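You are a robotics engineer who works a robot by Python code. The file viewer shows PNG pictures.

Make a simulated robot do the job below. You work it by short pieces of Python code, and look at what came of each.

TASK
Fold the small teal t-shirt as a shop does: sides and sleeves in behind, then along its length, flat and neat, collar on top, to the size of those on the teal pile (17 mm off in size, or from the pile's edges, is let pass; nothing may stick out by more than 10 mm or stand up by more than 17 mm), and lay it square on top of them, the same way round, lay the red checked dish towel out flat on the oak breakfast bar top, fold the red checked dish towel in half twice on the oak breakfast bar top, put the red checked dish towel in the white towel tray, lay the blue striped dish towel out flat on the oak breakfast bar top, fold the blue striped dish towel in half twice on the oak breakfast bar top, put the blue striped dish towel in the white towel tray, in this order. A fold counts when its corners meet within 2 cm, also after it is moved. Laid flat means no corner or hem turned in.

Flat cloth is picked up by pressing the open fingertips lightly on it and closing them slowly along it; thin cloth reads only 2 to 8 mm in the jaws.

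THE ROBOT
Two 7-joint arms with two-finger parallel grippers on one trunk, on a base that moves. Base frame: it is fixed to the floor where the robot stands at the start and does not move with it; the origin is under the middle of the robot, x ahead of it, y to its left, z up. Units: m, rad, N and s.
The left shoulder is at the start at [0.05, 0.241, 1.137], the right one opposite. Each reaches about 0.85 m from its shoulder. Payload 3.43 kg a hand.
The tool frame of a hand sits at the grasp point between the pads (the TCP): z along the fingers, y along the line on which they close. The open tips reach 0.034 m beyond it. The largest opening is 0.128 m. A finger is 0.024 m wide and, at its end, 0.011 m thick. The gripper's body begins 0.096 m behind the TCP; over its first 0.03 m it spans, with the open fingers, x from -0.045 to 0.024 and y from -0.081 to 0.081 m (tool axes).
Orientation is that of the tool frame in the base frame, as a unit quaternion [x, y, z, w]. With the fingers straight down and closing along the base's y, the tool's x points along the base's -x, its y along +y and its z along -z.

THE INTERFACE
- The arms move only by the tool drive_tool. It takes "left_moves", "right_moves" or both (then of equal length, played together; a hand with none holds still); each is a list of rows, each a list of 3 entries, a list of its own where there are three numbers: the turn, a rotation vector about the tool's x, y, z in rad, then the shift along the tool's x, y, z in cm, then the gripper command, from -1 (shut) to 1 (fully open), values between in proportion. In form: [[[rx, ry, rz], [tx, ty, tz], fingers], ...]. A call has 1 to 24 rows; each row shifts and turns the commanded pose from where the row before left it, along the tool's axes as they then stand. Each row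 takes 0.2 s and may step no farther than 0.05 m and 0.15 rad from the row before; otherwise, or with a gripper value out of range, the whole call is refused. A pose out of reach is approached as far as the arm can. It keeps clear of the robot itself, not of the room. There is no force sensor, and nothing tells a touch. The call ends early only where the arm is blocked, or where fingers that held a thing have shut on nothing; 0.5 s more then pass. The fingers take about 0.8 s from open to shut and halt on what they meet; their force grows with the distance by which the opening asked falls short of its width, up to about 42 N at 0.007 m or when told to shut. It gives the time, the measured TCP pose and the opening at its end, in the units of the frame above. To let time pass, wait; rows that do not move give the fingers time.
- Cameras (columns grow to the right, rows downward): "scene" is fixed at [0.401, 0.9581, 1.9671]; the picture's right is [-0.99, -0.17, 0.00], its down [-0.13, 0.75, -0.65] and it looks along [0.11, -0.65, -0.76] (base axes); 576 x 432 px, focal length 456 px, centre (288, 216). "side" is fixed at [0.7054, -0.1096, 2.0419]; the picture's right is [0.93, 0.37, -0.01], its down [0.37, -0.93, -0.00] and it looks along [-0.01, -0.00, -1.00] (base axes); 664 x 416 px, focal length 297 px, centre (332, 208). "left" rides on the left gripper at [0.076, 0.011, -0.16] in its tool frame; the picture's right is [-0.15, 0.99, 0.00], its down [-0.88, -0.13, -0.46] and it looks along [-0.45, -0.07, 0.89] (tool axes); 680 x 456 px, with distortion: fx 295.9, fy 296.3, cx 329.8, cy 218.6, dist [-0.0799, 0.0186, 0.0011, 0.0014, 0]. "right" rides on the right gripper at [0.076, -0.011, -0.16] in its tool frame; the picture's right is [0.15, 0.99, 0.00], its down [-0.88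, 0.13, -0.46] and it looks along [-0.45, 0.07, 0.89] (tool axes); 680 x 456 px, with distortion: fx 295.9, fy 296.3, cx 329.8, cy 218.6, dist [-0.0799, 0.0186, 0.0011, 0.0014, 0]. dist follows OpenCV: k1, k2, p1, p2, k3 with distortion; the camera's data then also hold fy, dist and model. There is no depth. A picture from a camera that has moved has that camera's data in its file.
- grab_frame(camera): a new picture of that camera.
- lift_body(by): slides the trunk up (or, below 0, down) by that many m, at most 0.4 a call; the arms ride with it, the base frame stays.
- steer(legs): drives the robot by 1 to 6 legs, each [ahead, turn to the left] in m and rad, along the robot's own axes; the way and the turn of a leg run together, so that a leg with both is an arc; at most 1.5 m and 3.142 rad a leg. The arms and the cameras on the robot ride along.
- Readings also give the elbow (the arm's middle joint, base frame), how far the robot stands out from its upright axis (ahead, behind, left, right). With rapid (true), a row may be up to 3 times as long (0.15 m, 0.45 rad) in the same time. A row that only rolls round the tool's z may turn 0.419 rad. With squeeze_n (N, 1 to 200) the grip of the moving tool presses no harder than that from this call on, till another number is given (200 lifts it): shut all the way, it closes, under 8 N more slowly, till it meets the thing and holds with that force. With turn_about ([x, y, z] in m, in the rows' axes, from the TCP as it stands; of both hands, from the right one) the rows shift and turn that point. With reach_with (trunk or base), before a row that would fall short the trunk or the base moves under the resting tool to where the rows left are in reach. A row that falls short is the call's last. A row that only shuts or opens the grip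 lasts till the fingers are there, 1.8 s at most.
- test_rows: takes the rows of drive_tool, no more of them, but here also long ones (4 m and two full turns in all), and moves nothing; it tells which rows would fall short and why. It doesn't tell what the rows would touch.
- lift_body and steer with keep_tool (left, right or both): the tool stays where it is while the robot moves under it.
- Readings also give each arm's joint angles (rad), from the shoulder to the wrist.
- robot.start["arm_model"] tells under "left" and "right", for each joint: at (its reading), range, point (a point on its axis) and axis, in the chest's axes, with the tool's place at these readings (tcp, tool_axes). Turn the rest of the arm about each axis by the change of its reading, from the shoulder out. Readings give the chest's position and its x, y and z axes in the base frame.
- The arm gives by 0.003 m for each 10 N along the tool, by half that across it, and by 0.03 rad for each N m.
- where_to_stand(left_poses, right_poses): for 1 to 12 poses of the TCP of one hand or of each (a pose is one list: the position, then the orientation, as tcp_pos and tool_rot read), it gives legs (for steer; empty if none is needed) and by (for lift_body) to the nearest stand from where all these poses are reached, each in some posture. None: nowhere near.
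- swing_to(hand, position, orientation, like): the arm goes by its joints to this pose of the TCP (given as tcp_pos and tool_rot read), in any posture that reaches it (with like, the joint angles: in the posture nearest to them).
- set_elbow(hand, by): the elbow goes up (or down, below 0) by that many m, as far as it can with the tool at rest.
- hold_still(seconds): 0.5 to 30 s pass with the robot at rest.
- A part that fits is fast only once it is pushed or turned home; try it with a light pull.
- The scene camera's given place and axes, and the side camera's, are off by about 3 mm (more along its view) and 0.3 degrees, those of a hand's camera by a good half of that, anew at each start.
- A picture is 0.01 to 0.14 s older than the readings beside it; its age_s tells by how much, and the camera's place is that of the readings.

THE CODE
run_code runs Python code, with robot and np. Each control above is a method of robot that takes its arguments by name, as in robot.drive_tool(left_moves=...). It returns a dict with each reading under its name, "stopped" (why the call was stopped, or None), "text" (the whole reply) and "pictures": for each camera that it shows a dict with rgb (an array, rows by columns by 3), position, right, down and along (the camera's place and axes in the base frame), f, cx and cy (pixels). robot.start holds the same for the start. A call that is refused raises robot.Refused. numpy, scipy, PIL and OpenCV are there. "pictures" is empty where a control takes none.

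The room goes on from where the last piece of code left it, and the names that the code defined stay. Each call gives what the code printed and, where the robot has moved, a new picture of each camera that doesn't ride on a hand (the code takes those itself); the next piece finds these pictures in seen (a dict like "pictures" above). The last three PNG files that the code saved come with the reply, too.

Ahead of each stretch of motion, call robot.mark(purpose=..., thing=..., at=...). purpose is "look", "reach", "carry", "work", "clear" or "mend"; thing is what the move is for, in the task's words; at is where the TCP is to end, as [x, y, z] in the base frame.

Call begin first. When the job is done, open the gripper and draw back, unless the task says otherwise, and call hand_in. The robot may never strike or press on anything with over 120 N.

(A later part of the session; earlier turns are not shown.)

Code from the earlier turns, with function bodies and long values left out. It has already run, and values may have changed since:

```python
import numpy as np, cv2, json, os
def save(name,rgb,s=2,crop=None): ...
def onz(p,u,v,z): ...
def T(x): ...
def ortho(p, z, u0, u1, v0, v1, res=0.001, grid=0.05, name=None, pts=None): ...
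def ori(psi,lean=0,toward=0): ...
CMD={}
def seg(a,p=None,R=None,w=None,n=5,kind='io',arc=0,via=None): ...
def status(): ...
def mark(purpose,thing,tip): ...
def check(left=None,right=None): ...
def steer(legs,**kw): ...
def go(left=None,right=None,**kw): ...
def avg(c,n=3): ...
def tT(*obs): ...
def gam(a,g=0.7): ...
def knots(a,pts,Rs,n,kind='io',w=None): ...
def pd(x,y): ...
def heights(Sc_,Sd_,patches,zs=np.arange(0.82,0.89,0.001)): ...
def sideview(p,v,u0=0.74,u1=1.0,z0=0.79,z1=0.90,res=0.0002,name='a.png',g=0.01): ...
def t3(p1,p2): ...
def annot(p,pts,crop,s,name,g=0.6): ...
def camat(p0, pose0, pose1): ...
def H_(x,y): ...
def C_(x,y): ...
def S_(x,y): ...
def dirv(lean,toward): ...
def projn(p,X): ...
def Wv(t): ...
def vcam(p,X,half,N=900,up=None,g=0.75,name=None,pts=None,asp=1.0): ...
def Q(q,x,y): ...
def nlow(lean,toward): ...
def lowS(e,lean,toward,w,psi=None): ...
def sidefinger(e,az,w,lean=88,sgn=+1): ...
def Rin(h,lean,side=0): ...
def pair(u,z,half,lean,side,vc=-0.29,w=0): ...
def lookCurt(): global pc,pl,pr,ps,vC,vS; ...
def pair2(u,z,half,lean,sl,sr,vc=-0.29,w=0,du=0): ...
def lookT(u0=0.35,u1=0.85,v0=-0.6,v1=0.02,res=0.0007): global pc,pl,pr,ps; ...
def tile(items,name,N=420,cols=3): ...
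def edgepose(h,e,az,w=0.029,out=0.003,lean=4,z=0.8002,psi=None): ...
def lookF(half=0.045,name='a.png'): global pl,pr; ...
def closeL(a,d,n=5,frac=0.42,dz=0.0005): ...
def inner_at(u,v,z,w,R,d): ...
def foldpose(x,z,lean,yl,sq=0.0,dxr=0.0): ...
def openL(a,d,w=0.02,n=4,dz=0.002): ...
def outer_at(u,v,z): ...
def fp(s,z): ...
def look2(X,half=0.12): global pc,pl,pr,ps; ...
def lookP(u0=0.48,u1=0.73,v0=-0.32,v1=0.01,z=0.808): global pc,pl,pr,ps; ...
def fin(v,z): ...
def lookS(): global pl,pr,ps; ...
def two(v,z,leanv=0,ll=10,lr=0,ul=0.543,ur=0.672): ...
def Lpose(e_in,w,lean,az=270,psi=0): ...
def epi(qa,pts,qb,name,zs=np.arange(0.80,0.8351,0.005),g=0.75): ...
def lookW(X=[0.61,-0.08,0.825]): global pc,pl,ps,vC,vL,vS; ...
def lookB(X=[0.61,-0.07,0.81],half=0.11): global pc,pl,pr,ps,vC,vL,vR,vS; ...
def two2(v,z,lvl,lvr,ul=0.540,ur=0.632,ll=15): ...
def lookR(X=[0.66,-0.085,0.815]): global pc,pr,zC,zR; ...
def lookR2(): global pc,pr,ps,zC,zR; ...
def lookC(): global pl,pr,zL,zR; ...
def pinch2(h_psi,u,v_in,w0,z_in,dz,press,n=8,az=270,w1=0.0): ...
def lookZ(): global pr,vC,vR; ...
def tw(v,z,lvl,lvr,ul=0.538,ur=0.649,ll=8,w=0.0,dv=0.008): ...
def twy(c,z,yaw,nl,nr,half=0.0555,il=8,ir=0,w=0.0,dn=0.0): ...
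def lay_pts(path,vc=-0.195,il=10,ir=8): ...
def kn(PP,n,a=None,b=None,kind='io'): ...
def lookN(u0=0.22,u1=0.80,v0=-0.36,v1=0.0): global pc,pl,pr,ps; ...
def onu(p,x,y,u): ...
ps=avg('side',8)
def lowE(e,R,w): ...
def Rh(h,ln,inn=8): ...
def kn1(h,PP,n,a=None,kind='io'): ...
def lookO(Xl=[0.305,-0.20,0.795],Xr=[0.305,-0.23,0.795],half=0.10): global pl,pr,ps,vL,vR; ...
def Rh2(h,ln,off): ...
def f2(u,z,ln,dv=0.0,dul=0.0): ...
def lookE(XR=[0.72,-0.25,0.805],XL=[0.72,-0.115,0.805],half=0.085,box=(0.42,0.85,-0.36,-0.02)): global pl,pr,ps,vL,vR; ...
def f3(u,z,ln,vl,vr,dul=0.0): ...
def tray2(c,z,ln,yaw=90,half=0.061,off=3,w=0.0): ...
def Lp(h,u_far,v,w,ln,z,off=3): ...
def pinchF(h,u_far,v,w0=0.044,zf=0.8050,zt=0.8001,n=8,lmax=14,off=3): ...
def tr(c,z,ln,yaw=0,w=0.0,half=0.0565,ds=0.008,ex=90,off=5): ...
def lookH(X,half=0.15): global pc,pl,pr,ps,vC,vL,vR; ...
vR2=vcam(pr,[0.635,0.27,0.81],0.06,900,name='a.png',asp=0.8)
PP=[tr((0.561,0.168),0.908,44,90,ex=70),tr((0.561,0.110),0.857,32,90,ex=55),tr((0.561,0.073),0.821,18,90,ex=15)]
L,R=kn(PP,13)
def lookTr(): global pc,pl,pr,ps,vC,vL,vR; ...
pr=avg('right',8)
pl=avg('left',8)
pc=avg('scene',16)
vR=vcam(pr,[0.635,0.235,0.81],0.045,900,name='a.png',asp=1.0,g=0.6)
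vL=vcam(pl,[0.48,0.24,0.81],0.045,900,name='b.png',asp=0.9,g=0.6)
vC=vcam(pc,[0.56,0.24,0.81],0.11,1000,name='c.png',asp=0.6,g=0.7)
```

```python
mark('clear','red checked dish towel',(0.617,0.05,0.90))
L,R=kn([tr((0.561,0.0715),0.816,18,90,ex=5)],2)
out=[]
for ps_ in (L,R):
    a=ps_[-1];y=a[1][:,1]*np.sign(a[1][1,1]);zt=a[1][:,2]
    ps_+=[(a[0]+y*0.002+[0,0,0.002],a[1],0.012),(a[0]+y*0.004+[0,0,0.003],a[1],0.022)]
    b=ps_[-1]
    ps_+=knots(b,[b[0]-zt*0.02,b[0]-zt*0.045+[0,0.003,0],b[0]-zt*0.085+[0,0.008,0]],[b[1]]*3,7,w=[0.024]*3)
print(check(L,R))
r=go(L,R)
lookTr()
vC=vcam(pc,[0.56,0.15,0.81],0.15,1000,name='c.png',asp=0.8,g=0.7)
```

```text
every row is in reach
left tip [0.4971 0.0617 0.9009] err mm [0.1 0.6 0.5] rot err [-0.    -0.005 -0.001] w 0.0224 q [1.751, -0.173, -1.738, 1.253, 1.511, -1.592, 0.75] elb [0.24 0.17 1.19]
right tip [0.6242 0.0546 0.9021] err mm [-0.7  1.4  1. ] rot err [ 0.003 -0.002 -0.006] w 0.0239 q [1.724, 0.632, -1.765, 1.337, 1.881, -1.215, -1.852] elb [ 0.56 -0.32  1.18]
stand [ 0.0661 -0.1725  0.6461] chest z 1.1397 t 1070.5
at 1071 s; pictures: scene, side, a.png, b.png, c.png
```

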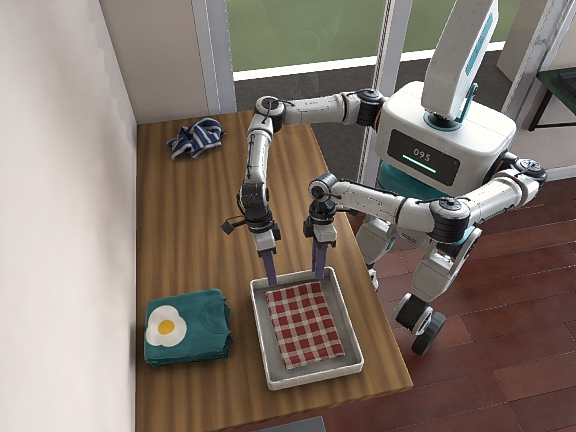

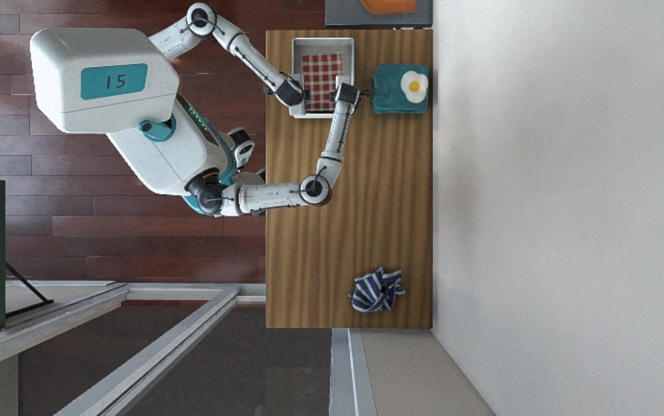

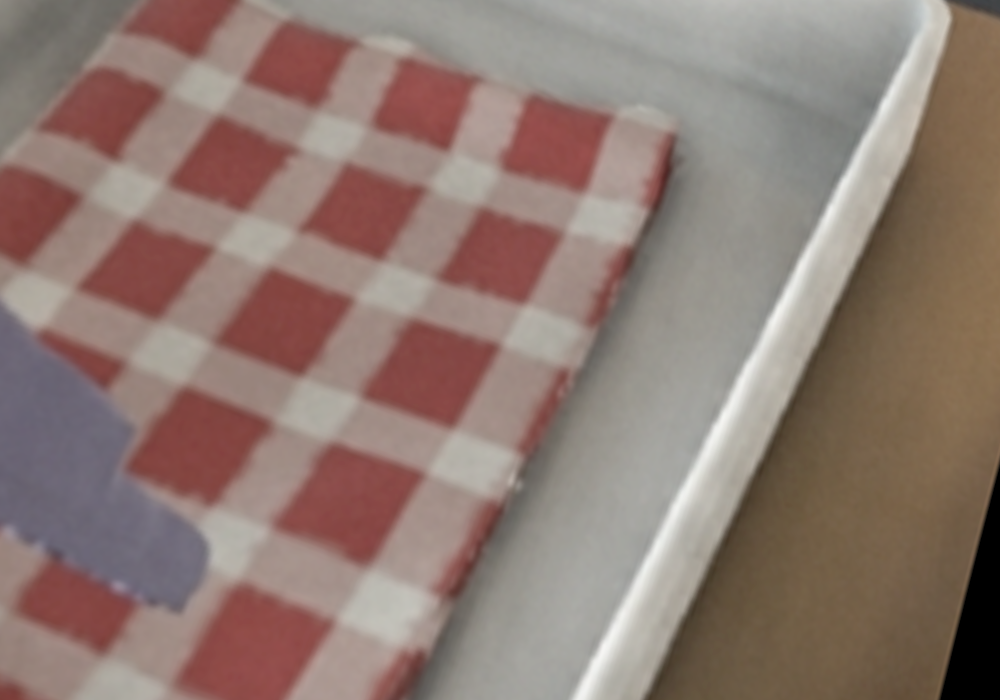

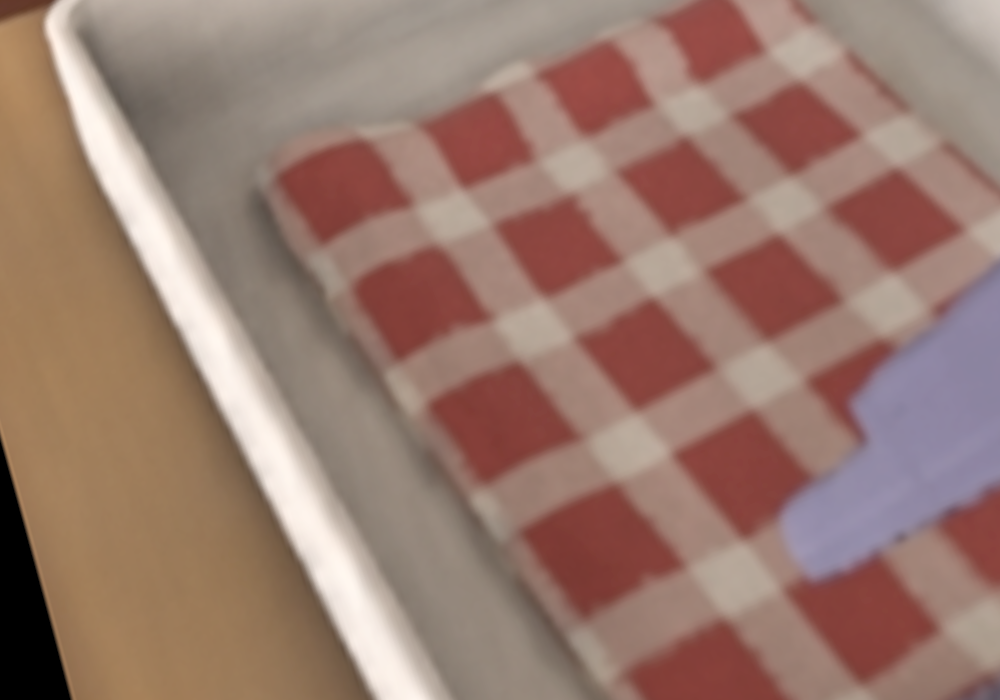

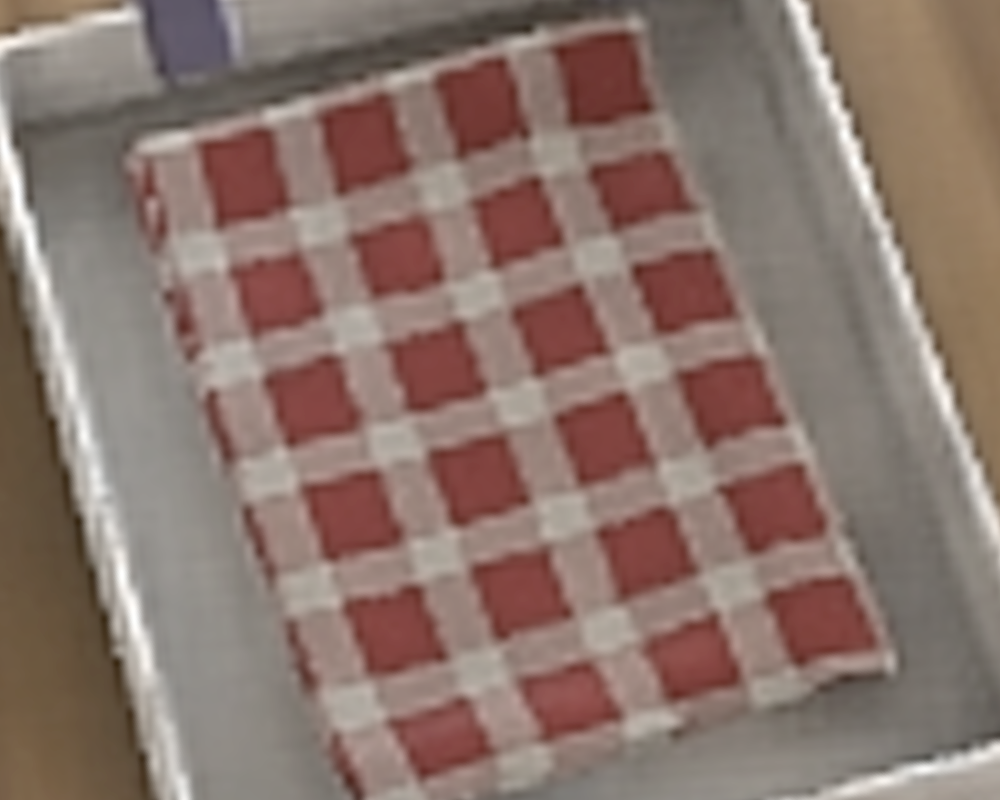

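```python
pr=avg('right',16);pc=avg('scene',30);ps=avg('side',16)
vR=vcam(pr,[0.637,0.21,0.81],0.085,1300,name='a.png',asp=0.35,g=0.6,up=[1,0,0])
vC=vcam(pc,[0.55,0.27,0.81],0.10,1200,name='b.png',asp=0.45,g=0.6)
vS=vcam(ps,[0.56,0.17,0.81],0.14,900,name='c.png',asp=1.0,g=0.6,up=[0,1,0])
print(T(pr['position']))
```

```text
[0.7164 0.0065 1.0824]
at 1071 s; pictures: a.png, b.png, c.png
```

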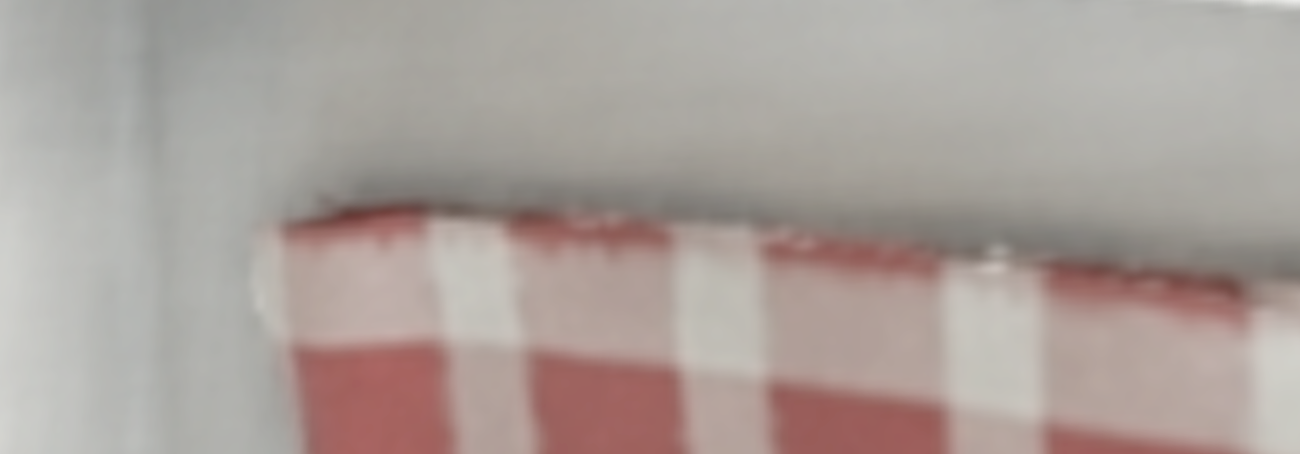

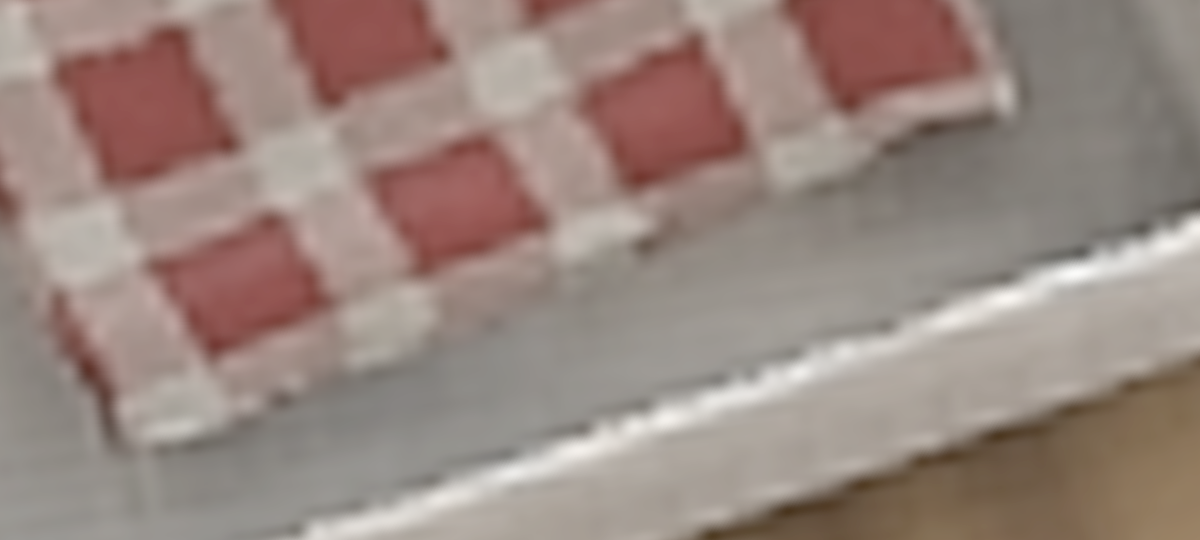

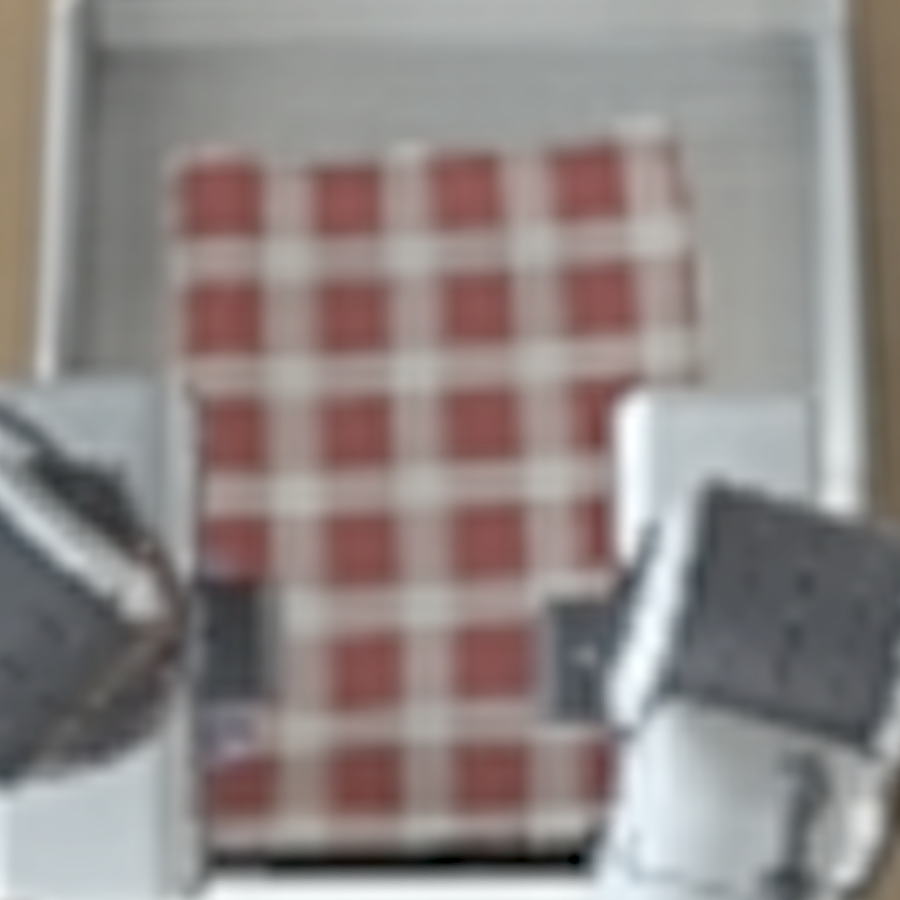

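```python
for z in (0.806,0.812): print('ply1 bend',T(onz(vR2,350,585,z)).round(3),'ply2 bend',T(onz(vR2,385,500,z)).round(3))
print('stripe2',T(onz(vR2,280,475,0.83)).round(3),'stripe3',T(onz(vR2,285,270,0.868)).round(3))
vS=vcam(ps,[0.78,-0.70,0.82],0.15,1000,name='a.png',asp=1.0,g=0.6,up=[0,1,0])
vC=vcam(pc,[0.78,-0.70,0.82],0.15,1000,name='b.png',asp=0.7,g=0.6)
ortho(ps,0.803,0.58,0.98,-0.87,-0.52,res=0.0004,name='c.png');
```

```text
ply1 bend [0.636 0.236 0.806] ply2 bend [0.635 0.249 0.806]
ply1 bend [0.638 0.233 0.812] ply2 bend [0.637 0.246 0.812]
stripe2 [0.628 0.234 0.83 ] stripe3 [0.629 0.238 0.868]
at 1071 s; pictures: a.png, b.png, c.png
```

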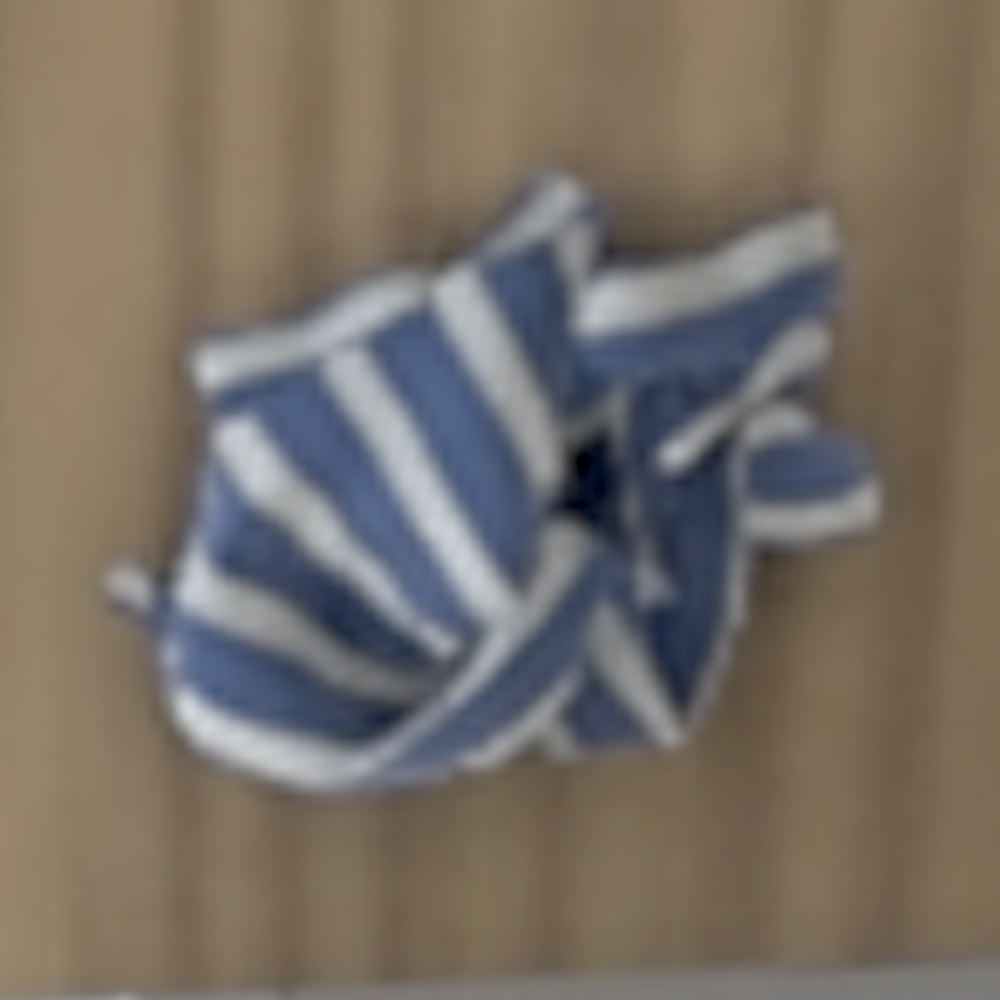

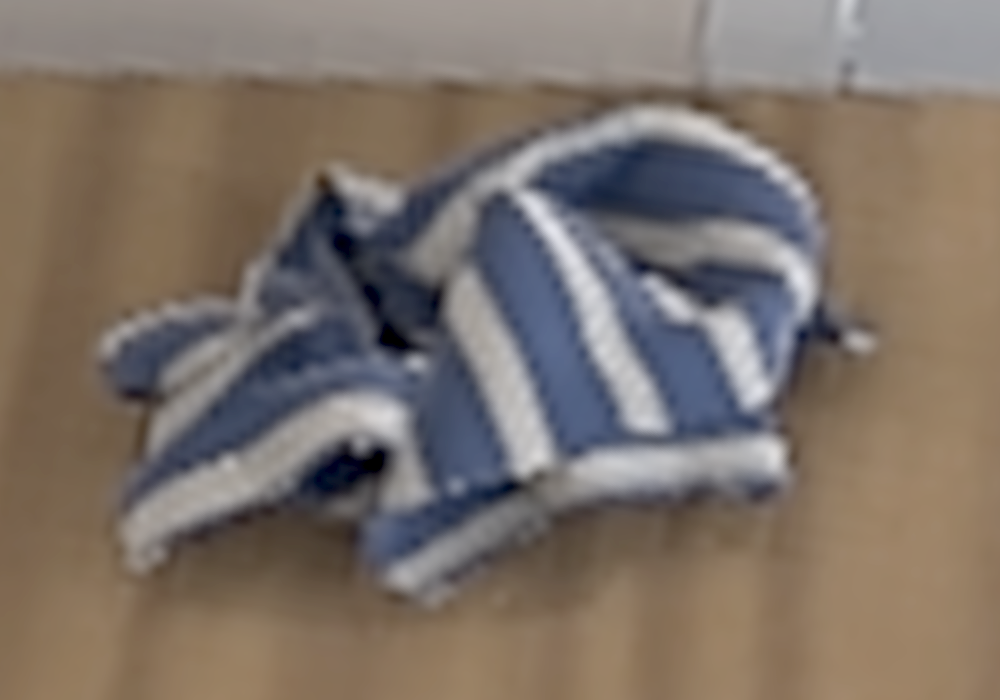

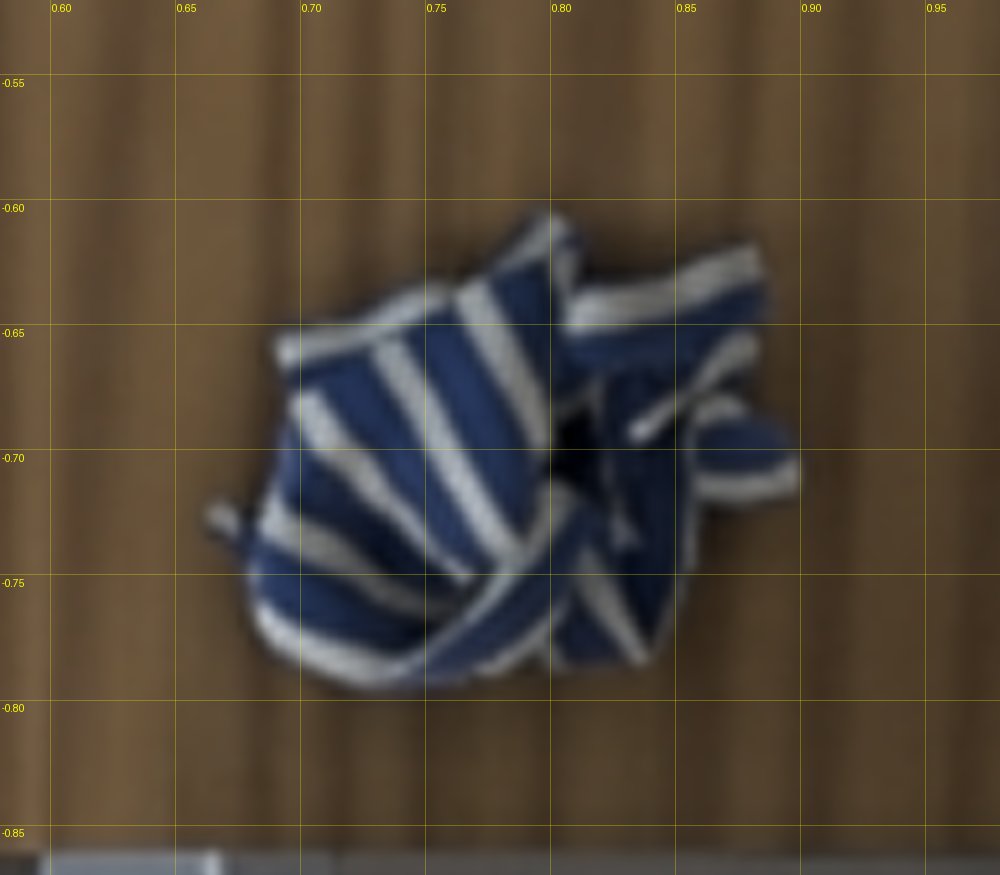

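```python
mark('reach','blue striped dish towel',(0.66,-0.70,0.86))
r=steer([[0,-0.72],[0.078,0.075]]);status()
R=knots(CMD['right'],[(0.70,-0.52,0.93),(0.675,-0.675,0.905)],[ori(60,10,0),ori(-15,12,-25)],14,w=[0.035,0.04])
L=seg(CMD['left'],(0.60,-0.12,0.98),ori(300,20,-30),0.04,n=14)
print(check(L,R))
r=go(L,R)
pr=avg('right',6)
vR=vcam(pr,[0.76,-0.70,0.82],0.15,1100,name='a.png',asp=0.85,g=0.6)
save('b.png',gam(pr['rgb'],0.7),1.6)
```

```text
left tip [ 0.6288 -0.2468  0.9003] err mm [0. 0. 0.] rot err [0. 0. 0.] w 0.0224 q [1.749, -0.175, -1.737, 1.253, 1.51, -1.592, 0.752] elb [ 0.49 -0.01  1.19]
right tip [ 0.727  -0.3286  0.9015] err mm [0. 0. 0.] rot err [0. 0. 0.] w 0.0239 q [1.721, 0.63, -1.763, 1.333, 1.881, -1.216, -1.854] elb [ 0.45 -0.59  1.18]
stand [ 0.1425 -0.176   0.0041] chest z 1.1397 t 1073.9
every row is in reach
left tip [ 0.6008 -0.1204  0.9799] err mm [ 0.8 -0.4 -0.1] rot err [-0.001  0.005 -0.   ] w 0.0405 q [1.827, 0.579, -1.548, 1.967, 1.569, -1.414, 0.36] elb [0.45 0.22 1.21]
right tip [ 0.6756 -0.675   0.9053] err mm [0.6 0.  0.3] rot err [0.001 0.004 0.003] w 0.0409 q [1.953, 1.154, -2.014, 1.398, 1.611, -1.346, 0.485] elb [ 0.33 -0.69  1.18]
stand [ 0.1429 -0.176   0.0041] chest z 1.1398 t 1080.2
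at 1080 s; pictures: scene, side, a.png, b.png
```

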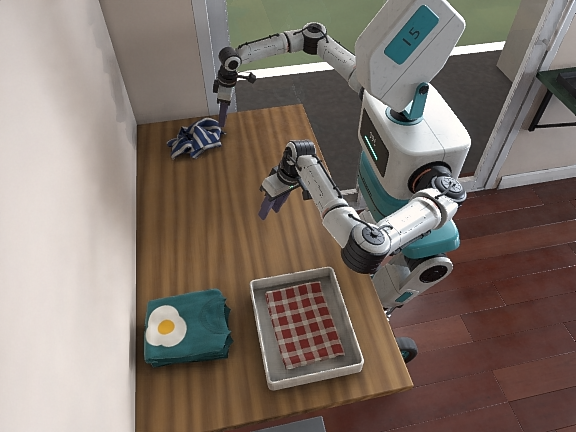

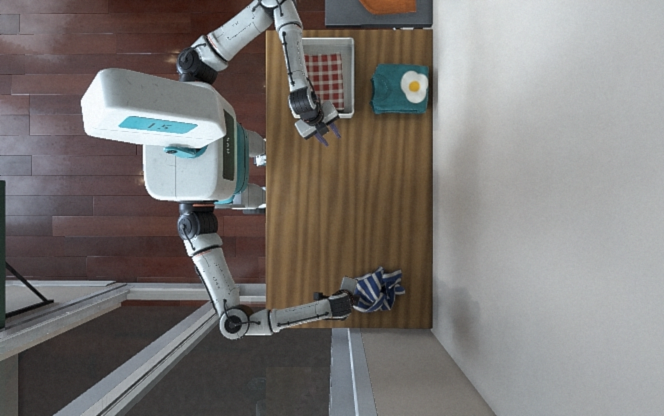

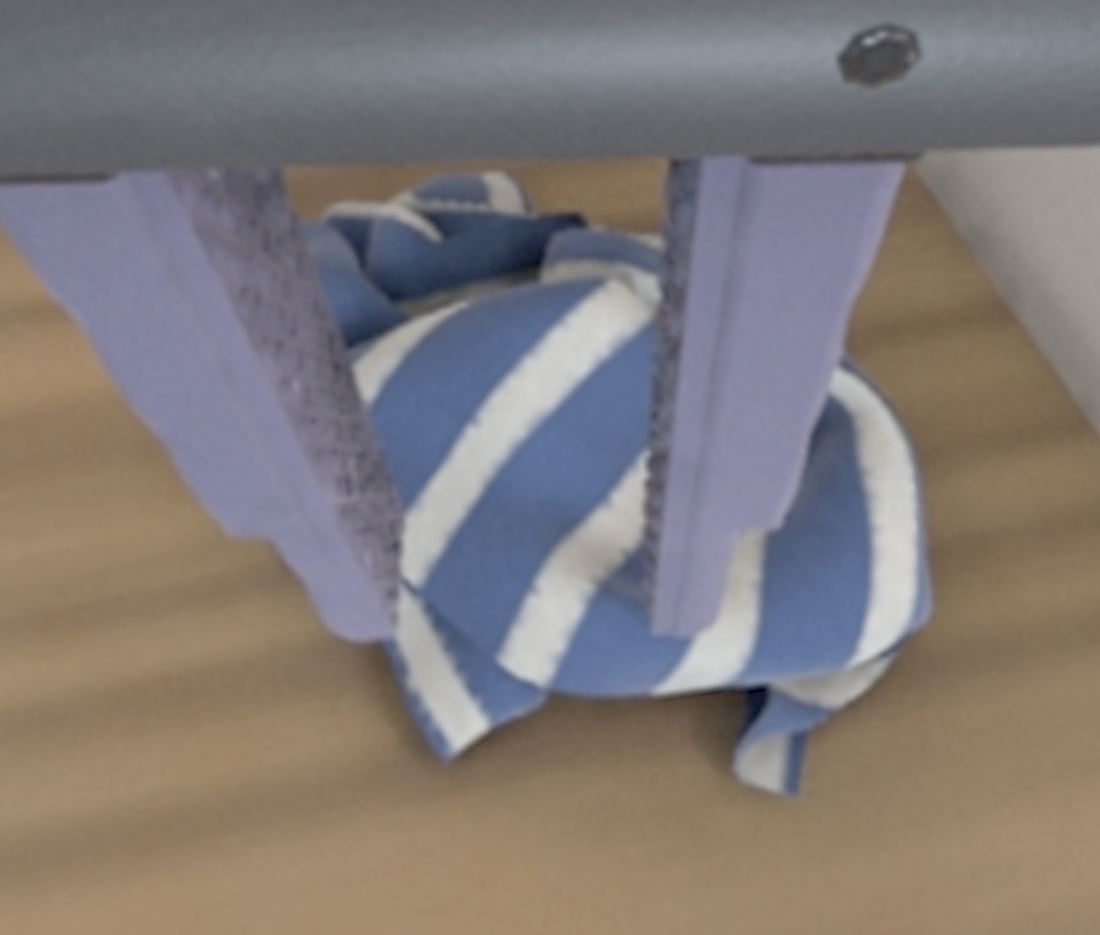

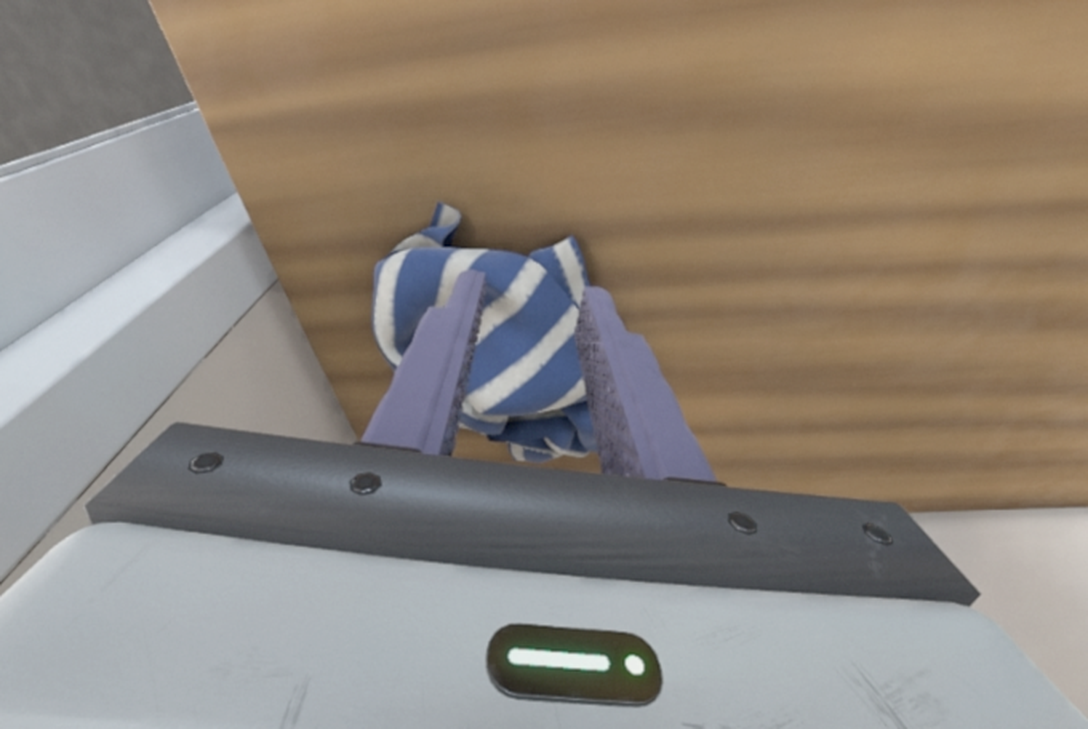

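```python
print('A',tT(Q(vR,447,757),Q(vC,785,478),Q(vS,192,350)),tT(Q(vR,447,757),Q(vC,785,478)))
print('B',tT(Q(vR,797,797),Q(vC,876,345)),tT(Q(vR,797,797),Q(vS,105,585)))
print('A stripe end',tT(Q(vR,470,735),Q(vC,775,450)))
print('top hem s1',tT(Q(vR,522,672),Q(vC,755,400)),'s2',tT(Q(vR,410,585),Q(vC,648,428)))
vA=vcam(pr,[0.70,-0.685,0.81],0.07,1000,name='a.png',asp=0.8,g=0.6)
pl=avg('left',6); vL=vcam(pl,[0.74,-0.68,0.82],0.13,1000,name='b.png',asp=0.6,g=0.6)
```

```text
A (array([ 0.6913, -0.6558,  0.8075]), [0.0015, 0.0033, 0.0027]) (array([ 0.6925, -0.6574,  0.8065]), [0.0021, 0.0021])
B (array([ 0.6653, -0.7394,  0.7934]), [0.0006, 0.0006]) (array([ 0.6619, -0.7321,  0.801 ]), [0.0045, 0.0045])
A stripe end (array([ 0.6951, -0.664 ,  0.8112]), [0.0026, 0.0026])
top hem s1 (array([ 0.7027, -0.6787,  0.8193]), [0.001, 0.001]) s2 (array([ 0.7329, -0.6574,  0.8236]), [0.0028, 0.0028])
at 1080 s; pictures: a.png, b.png
```

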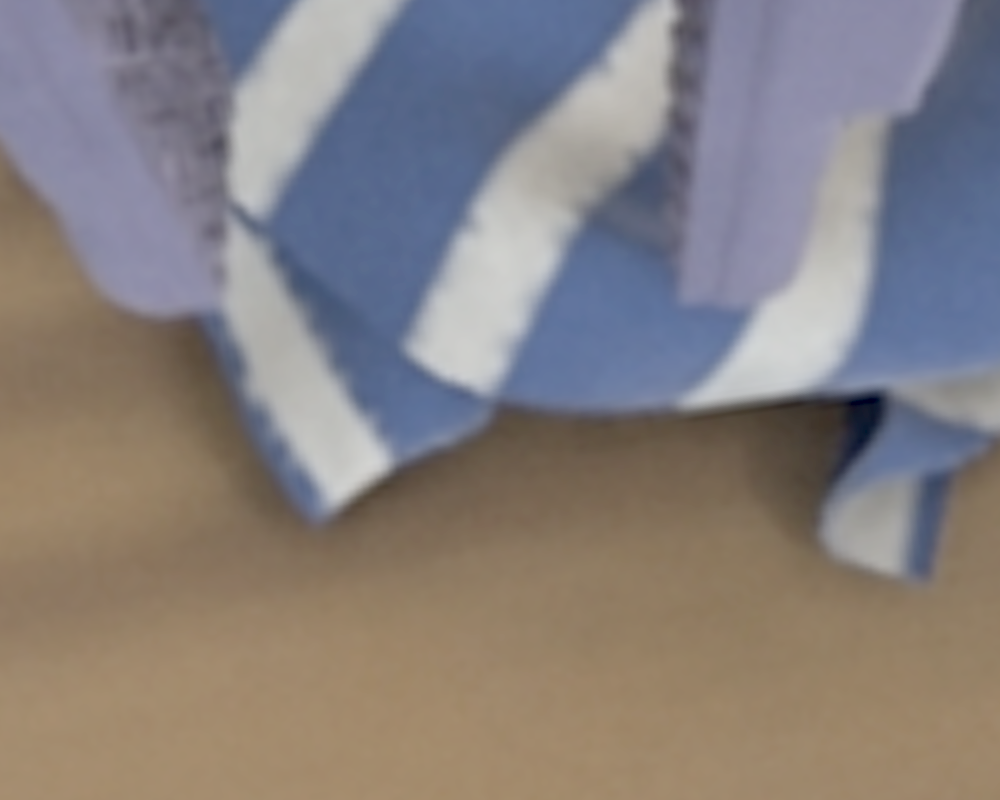

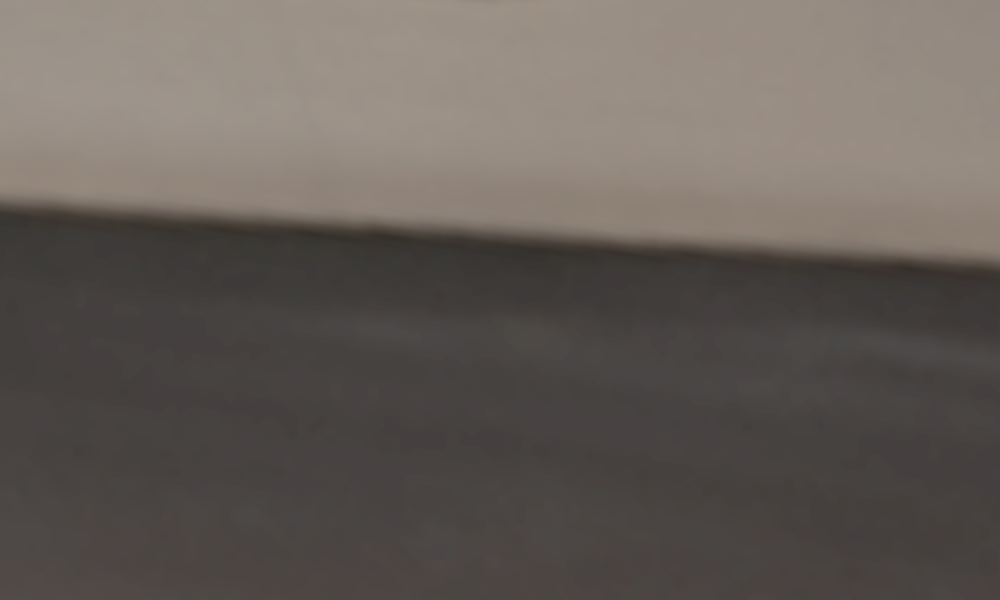

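```python
dA=np.array([np.cos(np.radians(-45)),np.sin(np.radians(-45)),0])
eA=np.array([0.7125,-0.6705,0.803])
P1=Lpose(eA-dA*0.012+[0,0,0.05],0.036,4,az=-45,psi=45);P2=Lpose(eA-dA*0.008+[0,0,0.022],0.034,4,az=-45,psi=45)
R=kn1('right',[P1,P2],9)
print(check(None,R))
r=go(None,R)
pr=avg('right',6)
vA2=vcam(pr,[0.70,-0.665,0.81],0.06,1000,name='a.png',asp=0.8,g=0.6)
```

```text
every row is in reach
left tip [ 0.6009 -0.1204  0.9799] err mm [ 0.9 -0.4 -0.1] rot err [-0.001  0.005 -0.   ] w 0.0405 q [1.829, 0.579, -1.546, 1.965, 1.571, -1.414, 0.36] elb [0.45 0.22 1.21]
right tip [ 0.6961 -0.6531  0.8243] err mm [ 1.3 -0.2  0.5] rot err [-0.002  0.     0.002] w 0.035 q [1.731, 0.935, -2.026, 1.112, 1.745, -1.283, -0.641] elb [ 0.39 -0.66  1.16]
stand [ 0.1429 -0.176   0.0041] chest z 1.139 t 1083.2
at 1083 s; pictures: scene, side, a.png
```

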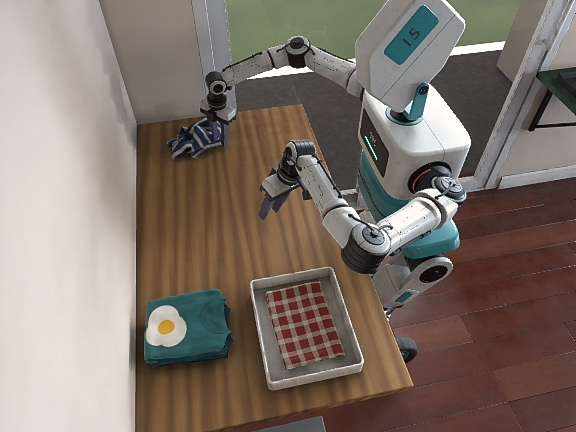

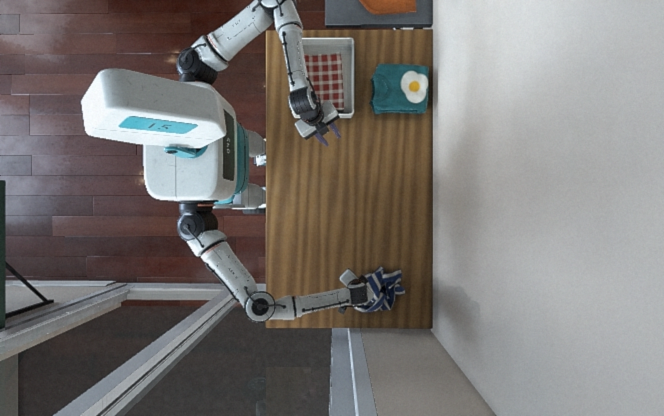

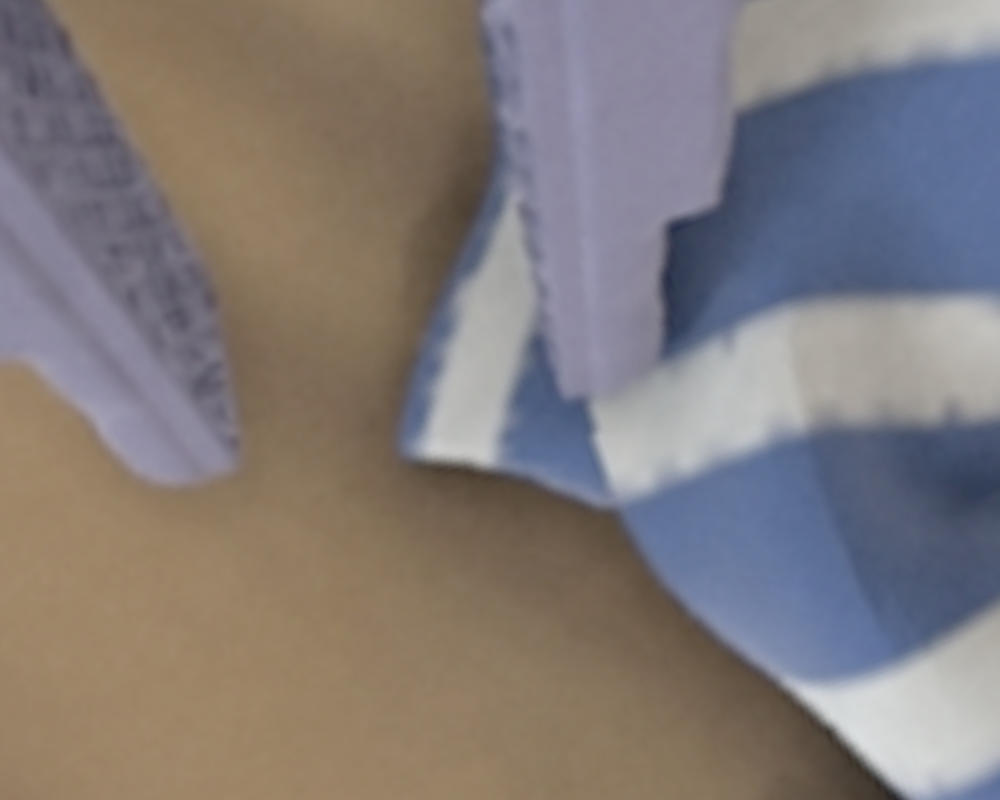

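```python
A_=tT(Q(vA,320,522),Q(vA2,402,458));print('A',A_,'edge',tT(Q(vA,492,398),Q(vA2,620,503)),tT(Q(vA,408,350),Q(vA2,590,400)))
A=A_[0]
e0=np.array([A[0],A[1],0.803])+dA*0.024+np.array([0.707,0.707,0])*0.005; print(e0)
pp=pinch2(45,e0[0],e0[1],0.036,0.8027,0.0022,0.0004,n=7,az=-45)
R=kn1('right',[Lpose(e0-dA*0.006+[0,0,0.010],0.035,4,az=-45,psi=45),pp[0]],5)
R+=pp[1:]+[pp[-1]]
r=go(None,R);print(r['right_gripper_width'])
a=CMD['right']
if r['right_gripper_width']>0.001:
    R=seg(a,a[0]+[-0.008,0.008,0.035],ori(45,15,-45),0.0,n=4); r=go(None,R)
pr=avg('right',6)
vA3=vcam(pr,[0.705,-0.665,0.825],0.06,1000,name='a.png',asp=0.8,g=0.6)
```

```text
A (array([ 0.6895, -0.6575,  0.8047]), [0.0011, 0.0011]) edge (array([ 0.6961, -0.6838,  0.8172]), [0.0011, 0.0011]) (array([ 0.704 , -0.6744,  0.8204]), [0.0016, 0.0016])
[ 0.71   -0.6709  0.803 ]
left tip [ 0.6005 -0.1199  0.9801] err mm [0.5 0.1 0.1] rot err [-0.001  0.005 -0.   ] w 0.0405 q [1.829, 0.579, -1.546, 1.967, 1.571, -1.414, 0.36] elb [0.45 0.22 1.21]
right tip [ 0.7101 -0.6689  0.8035] err mm [1.5 0.6 2.3] rot err [ 0.003 -0.     0.   ] w 0.0017 q [1.677, 0.927, -2.023, 1.086, 1.686, -1.192, -0.632] elb [ 0.39 -0.66  1.15]
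stand [ 0.1428 -0.176   0.0041] chest z 1.139 t 1085.9
0.0017
left tip [ 0.6008 -0.1202  0.9799] err mm [ 0.8 -0.2 -0.1] rot err [-0.001  0.005 -0.   ] w 0.0405 q [1.827, 0.579, -1.546, 1.967, 1.571, -1.414, 0.361] elb [0.45 0.22 1.21]
right tip [ 0.7015 -0.6614  0.8364] err mm [0.9 0.1 0.2] rot err [ 0.001 -0.004 -0.001] w 0.0015 q [1.819, 1.021, -2.091, 1.36, 1.52, -1.182, -0.422] elb [ 0.37 -0.67  1.17]
stand [ 0.1429 -0.176   0.0041] chest z 1.1396 t 1087.3
at 1087 s; pictures: scene, side, a.png
```

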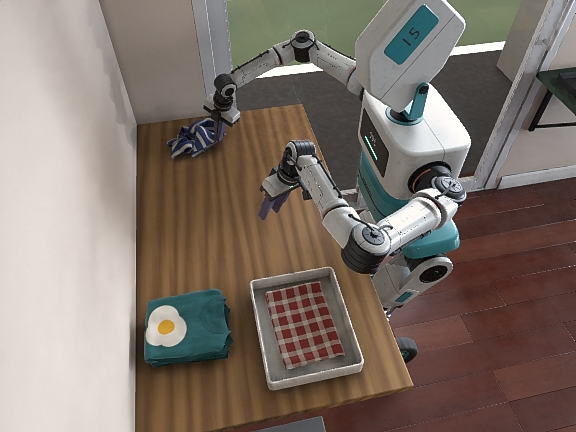

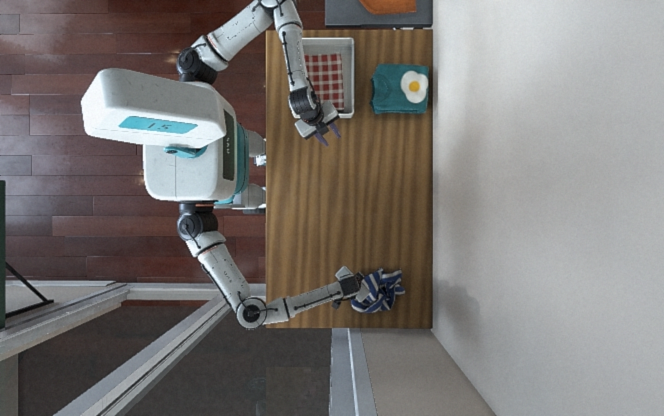

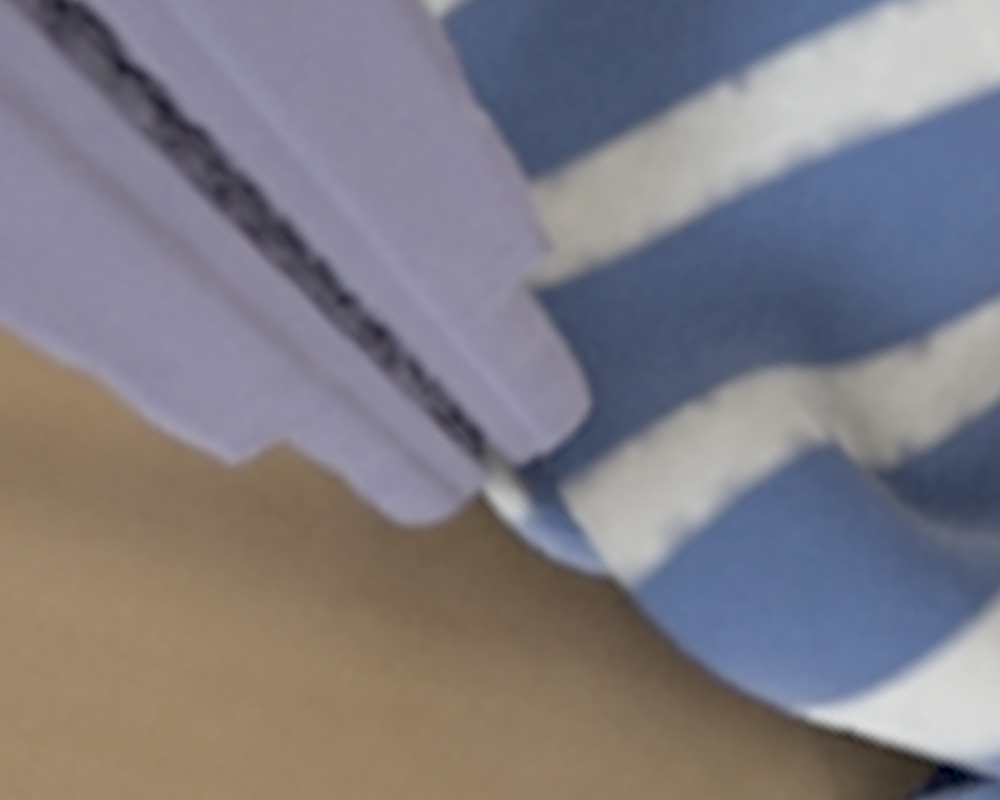

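```python
R=knots(CMD['right'],[(0.685,-0.63,0.97),(0.655,-0.54,1.2),(0.63,-0.44,1.41)],[ori(50,25,-25),ori(62,45,-5),ori(70,62,10)],22)
L=knots(CMD['left'],[(0.60,-0.15,0.99),(0.61,-0.20,0.99)],[ori(375,50,290),ori(450,86,270)],22,w=[0.05,0.06])
print(check(L,R))
```

```text
every row is in reach
at 1087 s; pictures: scene, side
```

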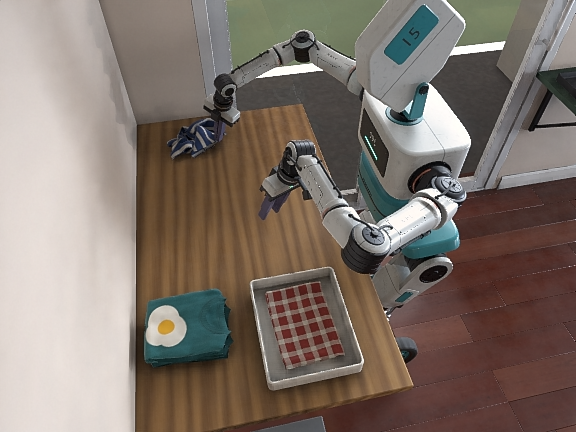

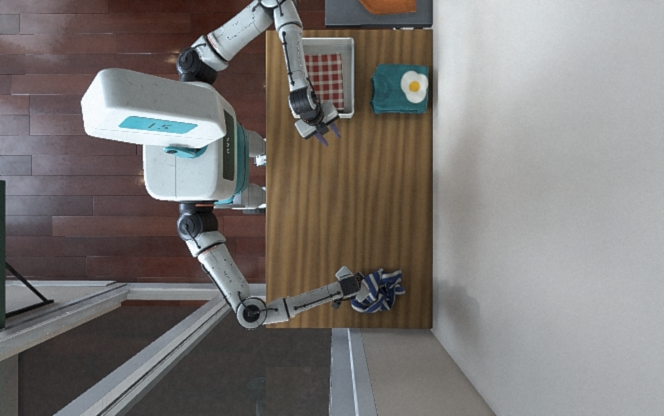

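```python
mark('work','blue striped dish towel',(0.63,-0.44,1.41))
r=go(L,R)
robot.hold_still(seconds=1.0)
def lookHang(X=[0.63,-0.44,1.10],half=0.2):
    global pl,pc,ps,pr,vL,vC,vS
    pl=avg('left',4);pc=avg('scene',8);pr=avg('right',2);ps=avg('side',3)
    vC=vcam(pc,X,half,640,name='a.png',asp=1.6,g=0.65)
    vL=vcam(pl,[X[0],X[1],1.0],0.18,900,name='b.png',asp=1.0,g=0.65)
    save('c.png',gam(pr['rgb'],0.7),1.2)
lookHang()
```

```text
left tip [ 0.6104 -0.2002  0.9901] err mm [ 0.4 -0.2  0.1] rot err [-0.     0.006 -0.005] w 0.0583 q [0.894, 0.749, -1.037, 1.66, 2.51, -0.829, 1.735] elb [0.38 0.26 1.  ]
right tip [ 0.6313 -0.4404  1.4111] err mm [ 1.3 -0.4  1.1] rot err [ 0.003 -0.002 -0.001] w 0.0015 q [2.653, 0.93, -1.55, 1.609, 1.691, -1.501, -0.449] elb [ 0.29 -0.66  1.32]
stand [ 0.1428 -0.176   0.0041] chest z 1.139 t 1095.8
at 1098 s; pictures: scene, side, a.png, b.png, c.png
```

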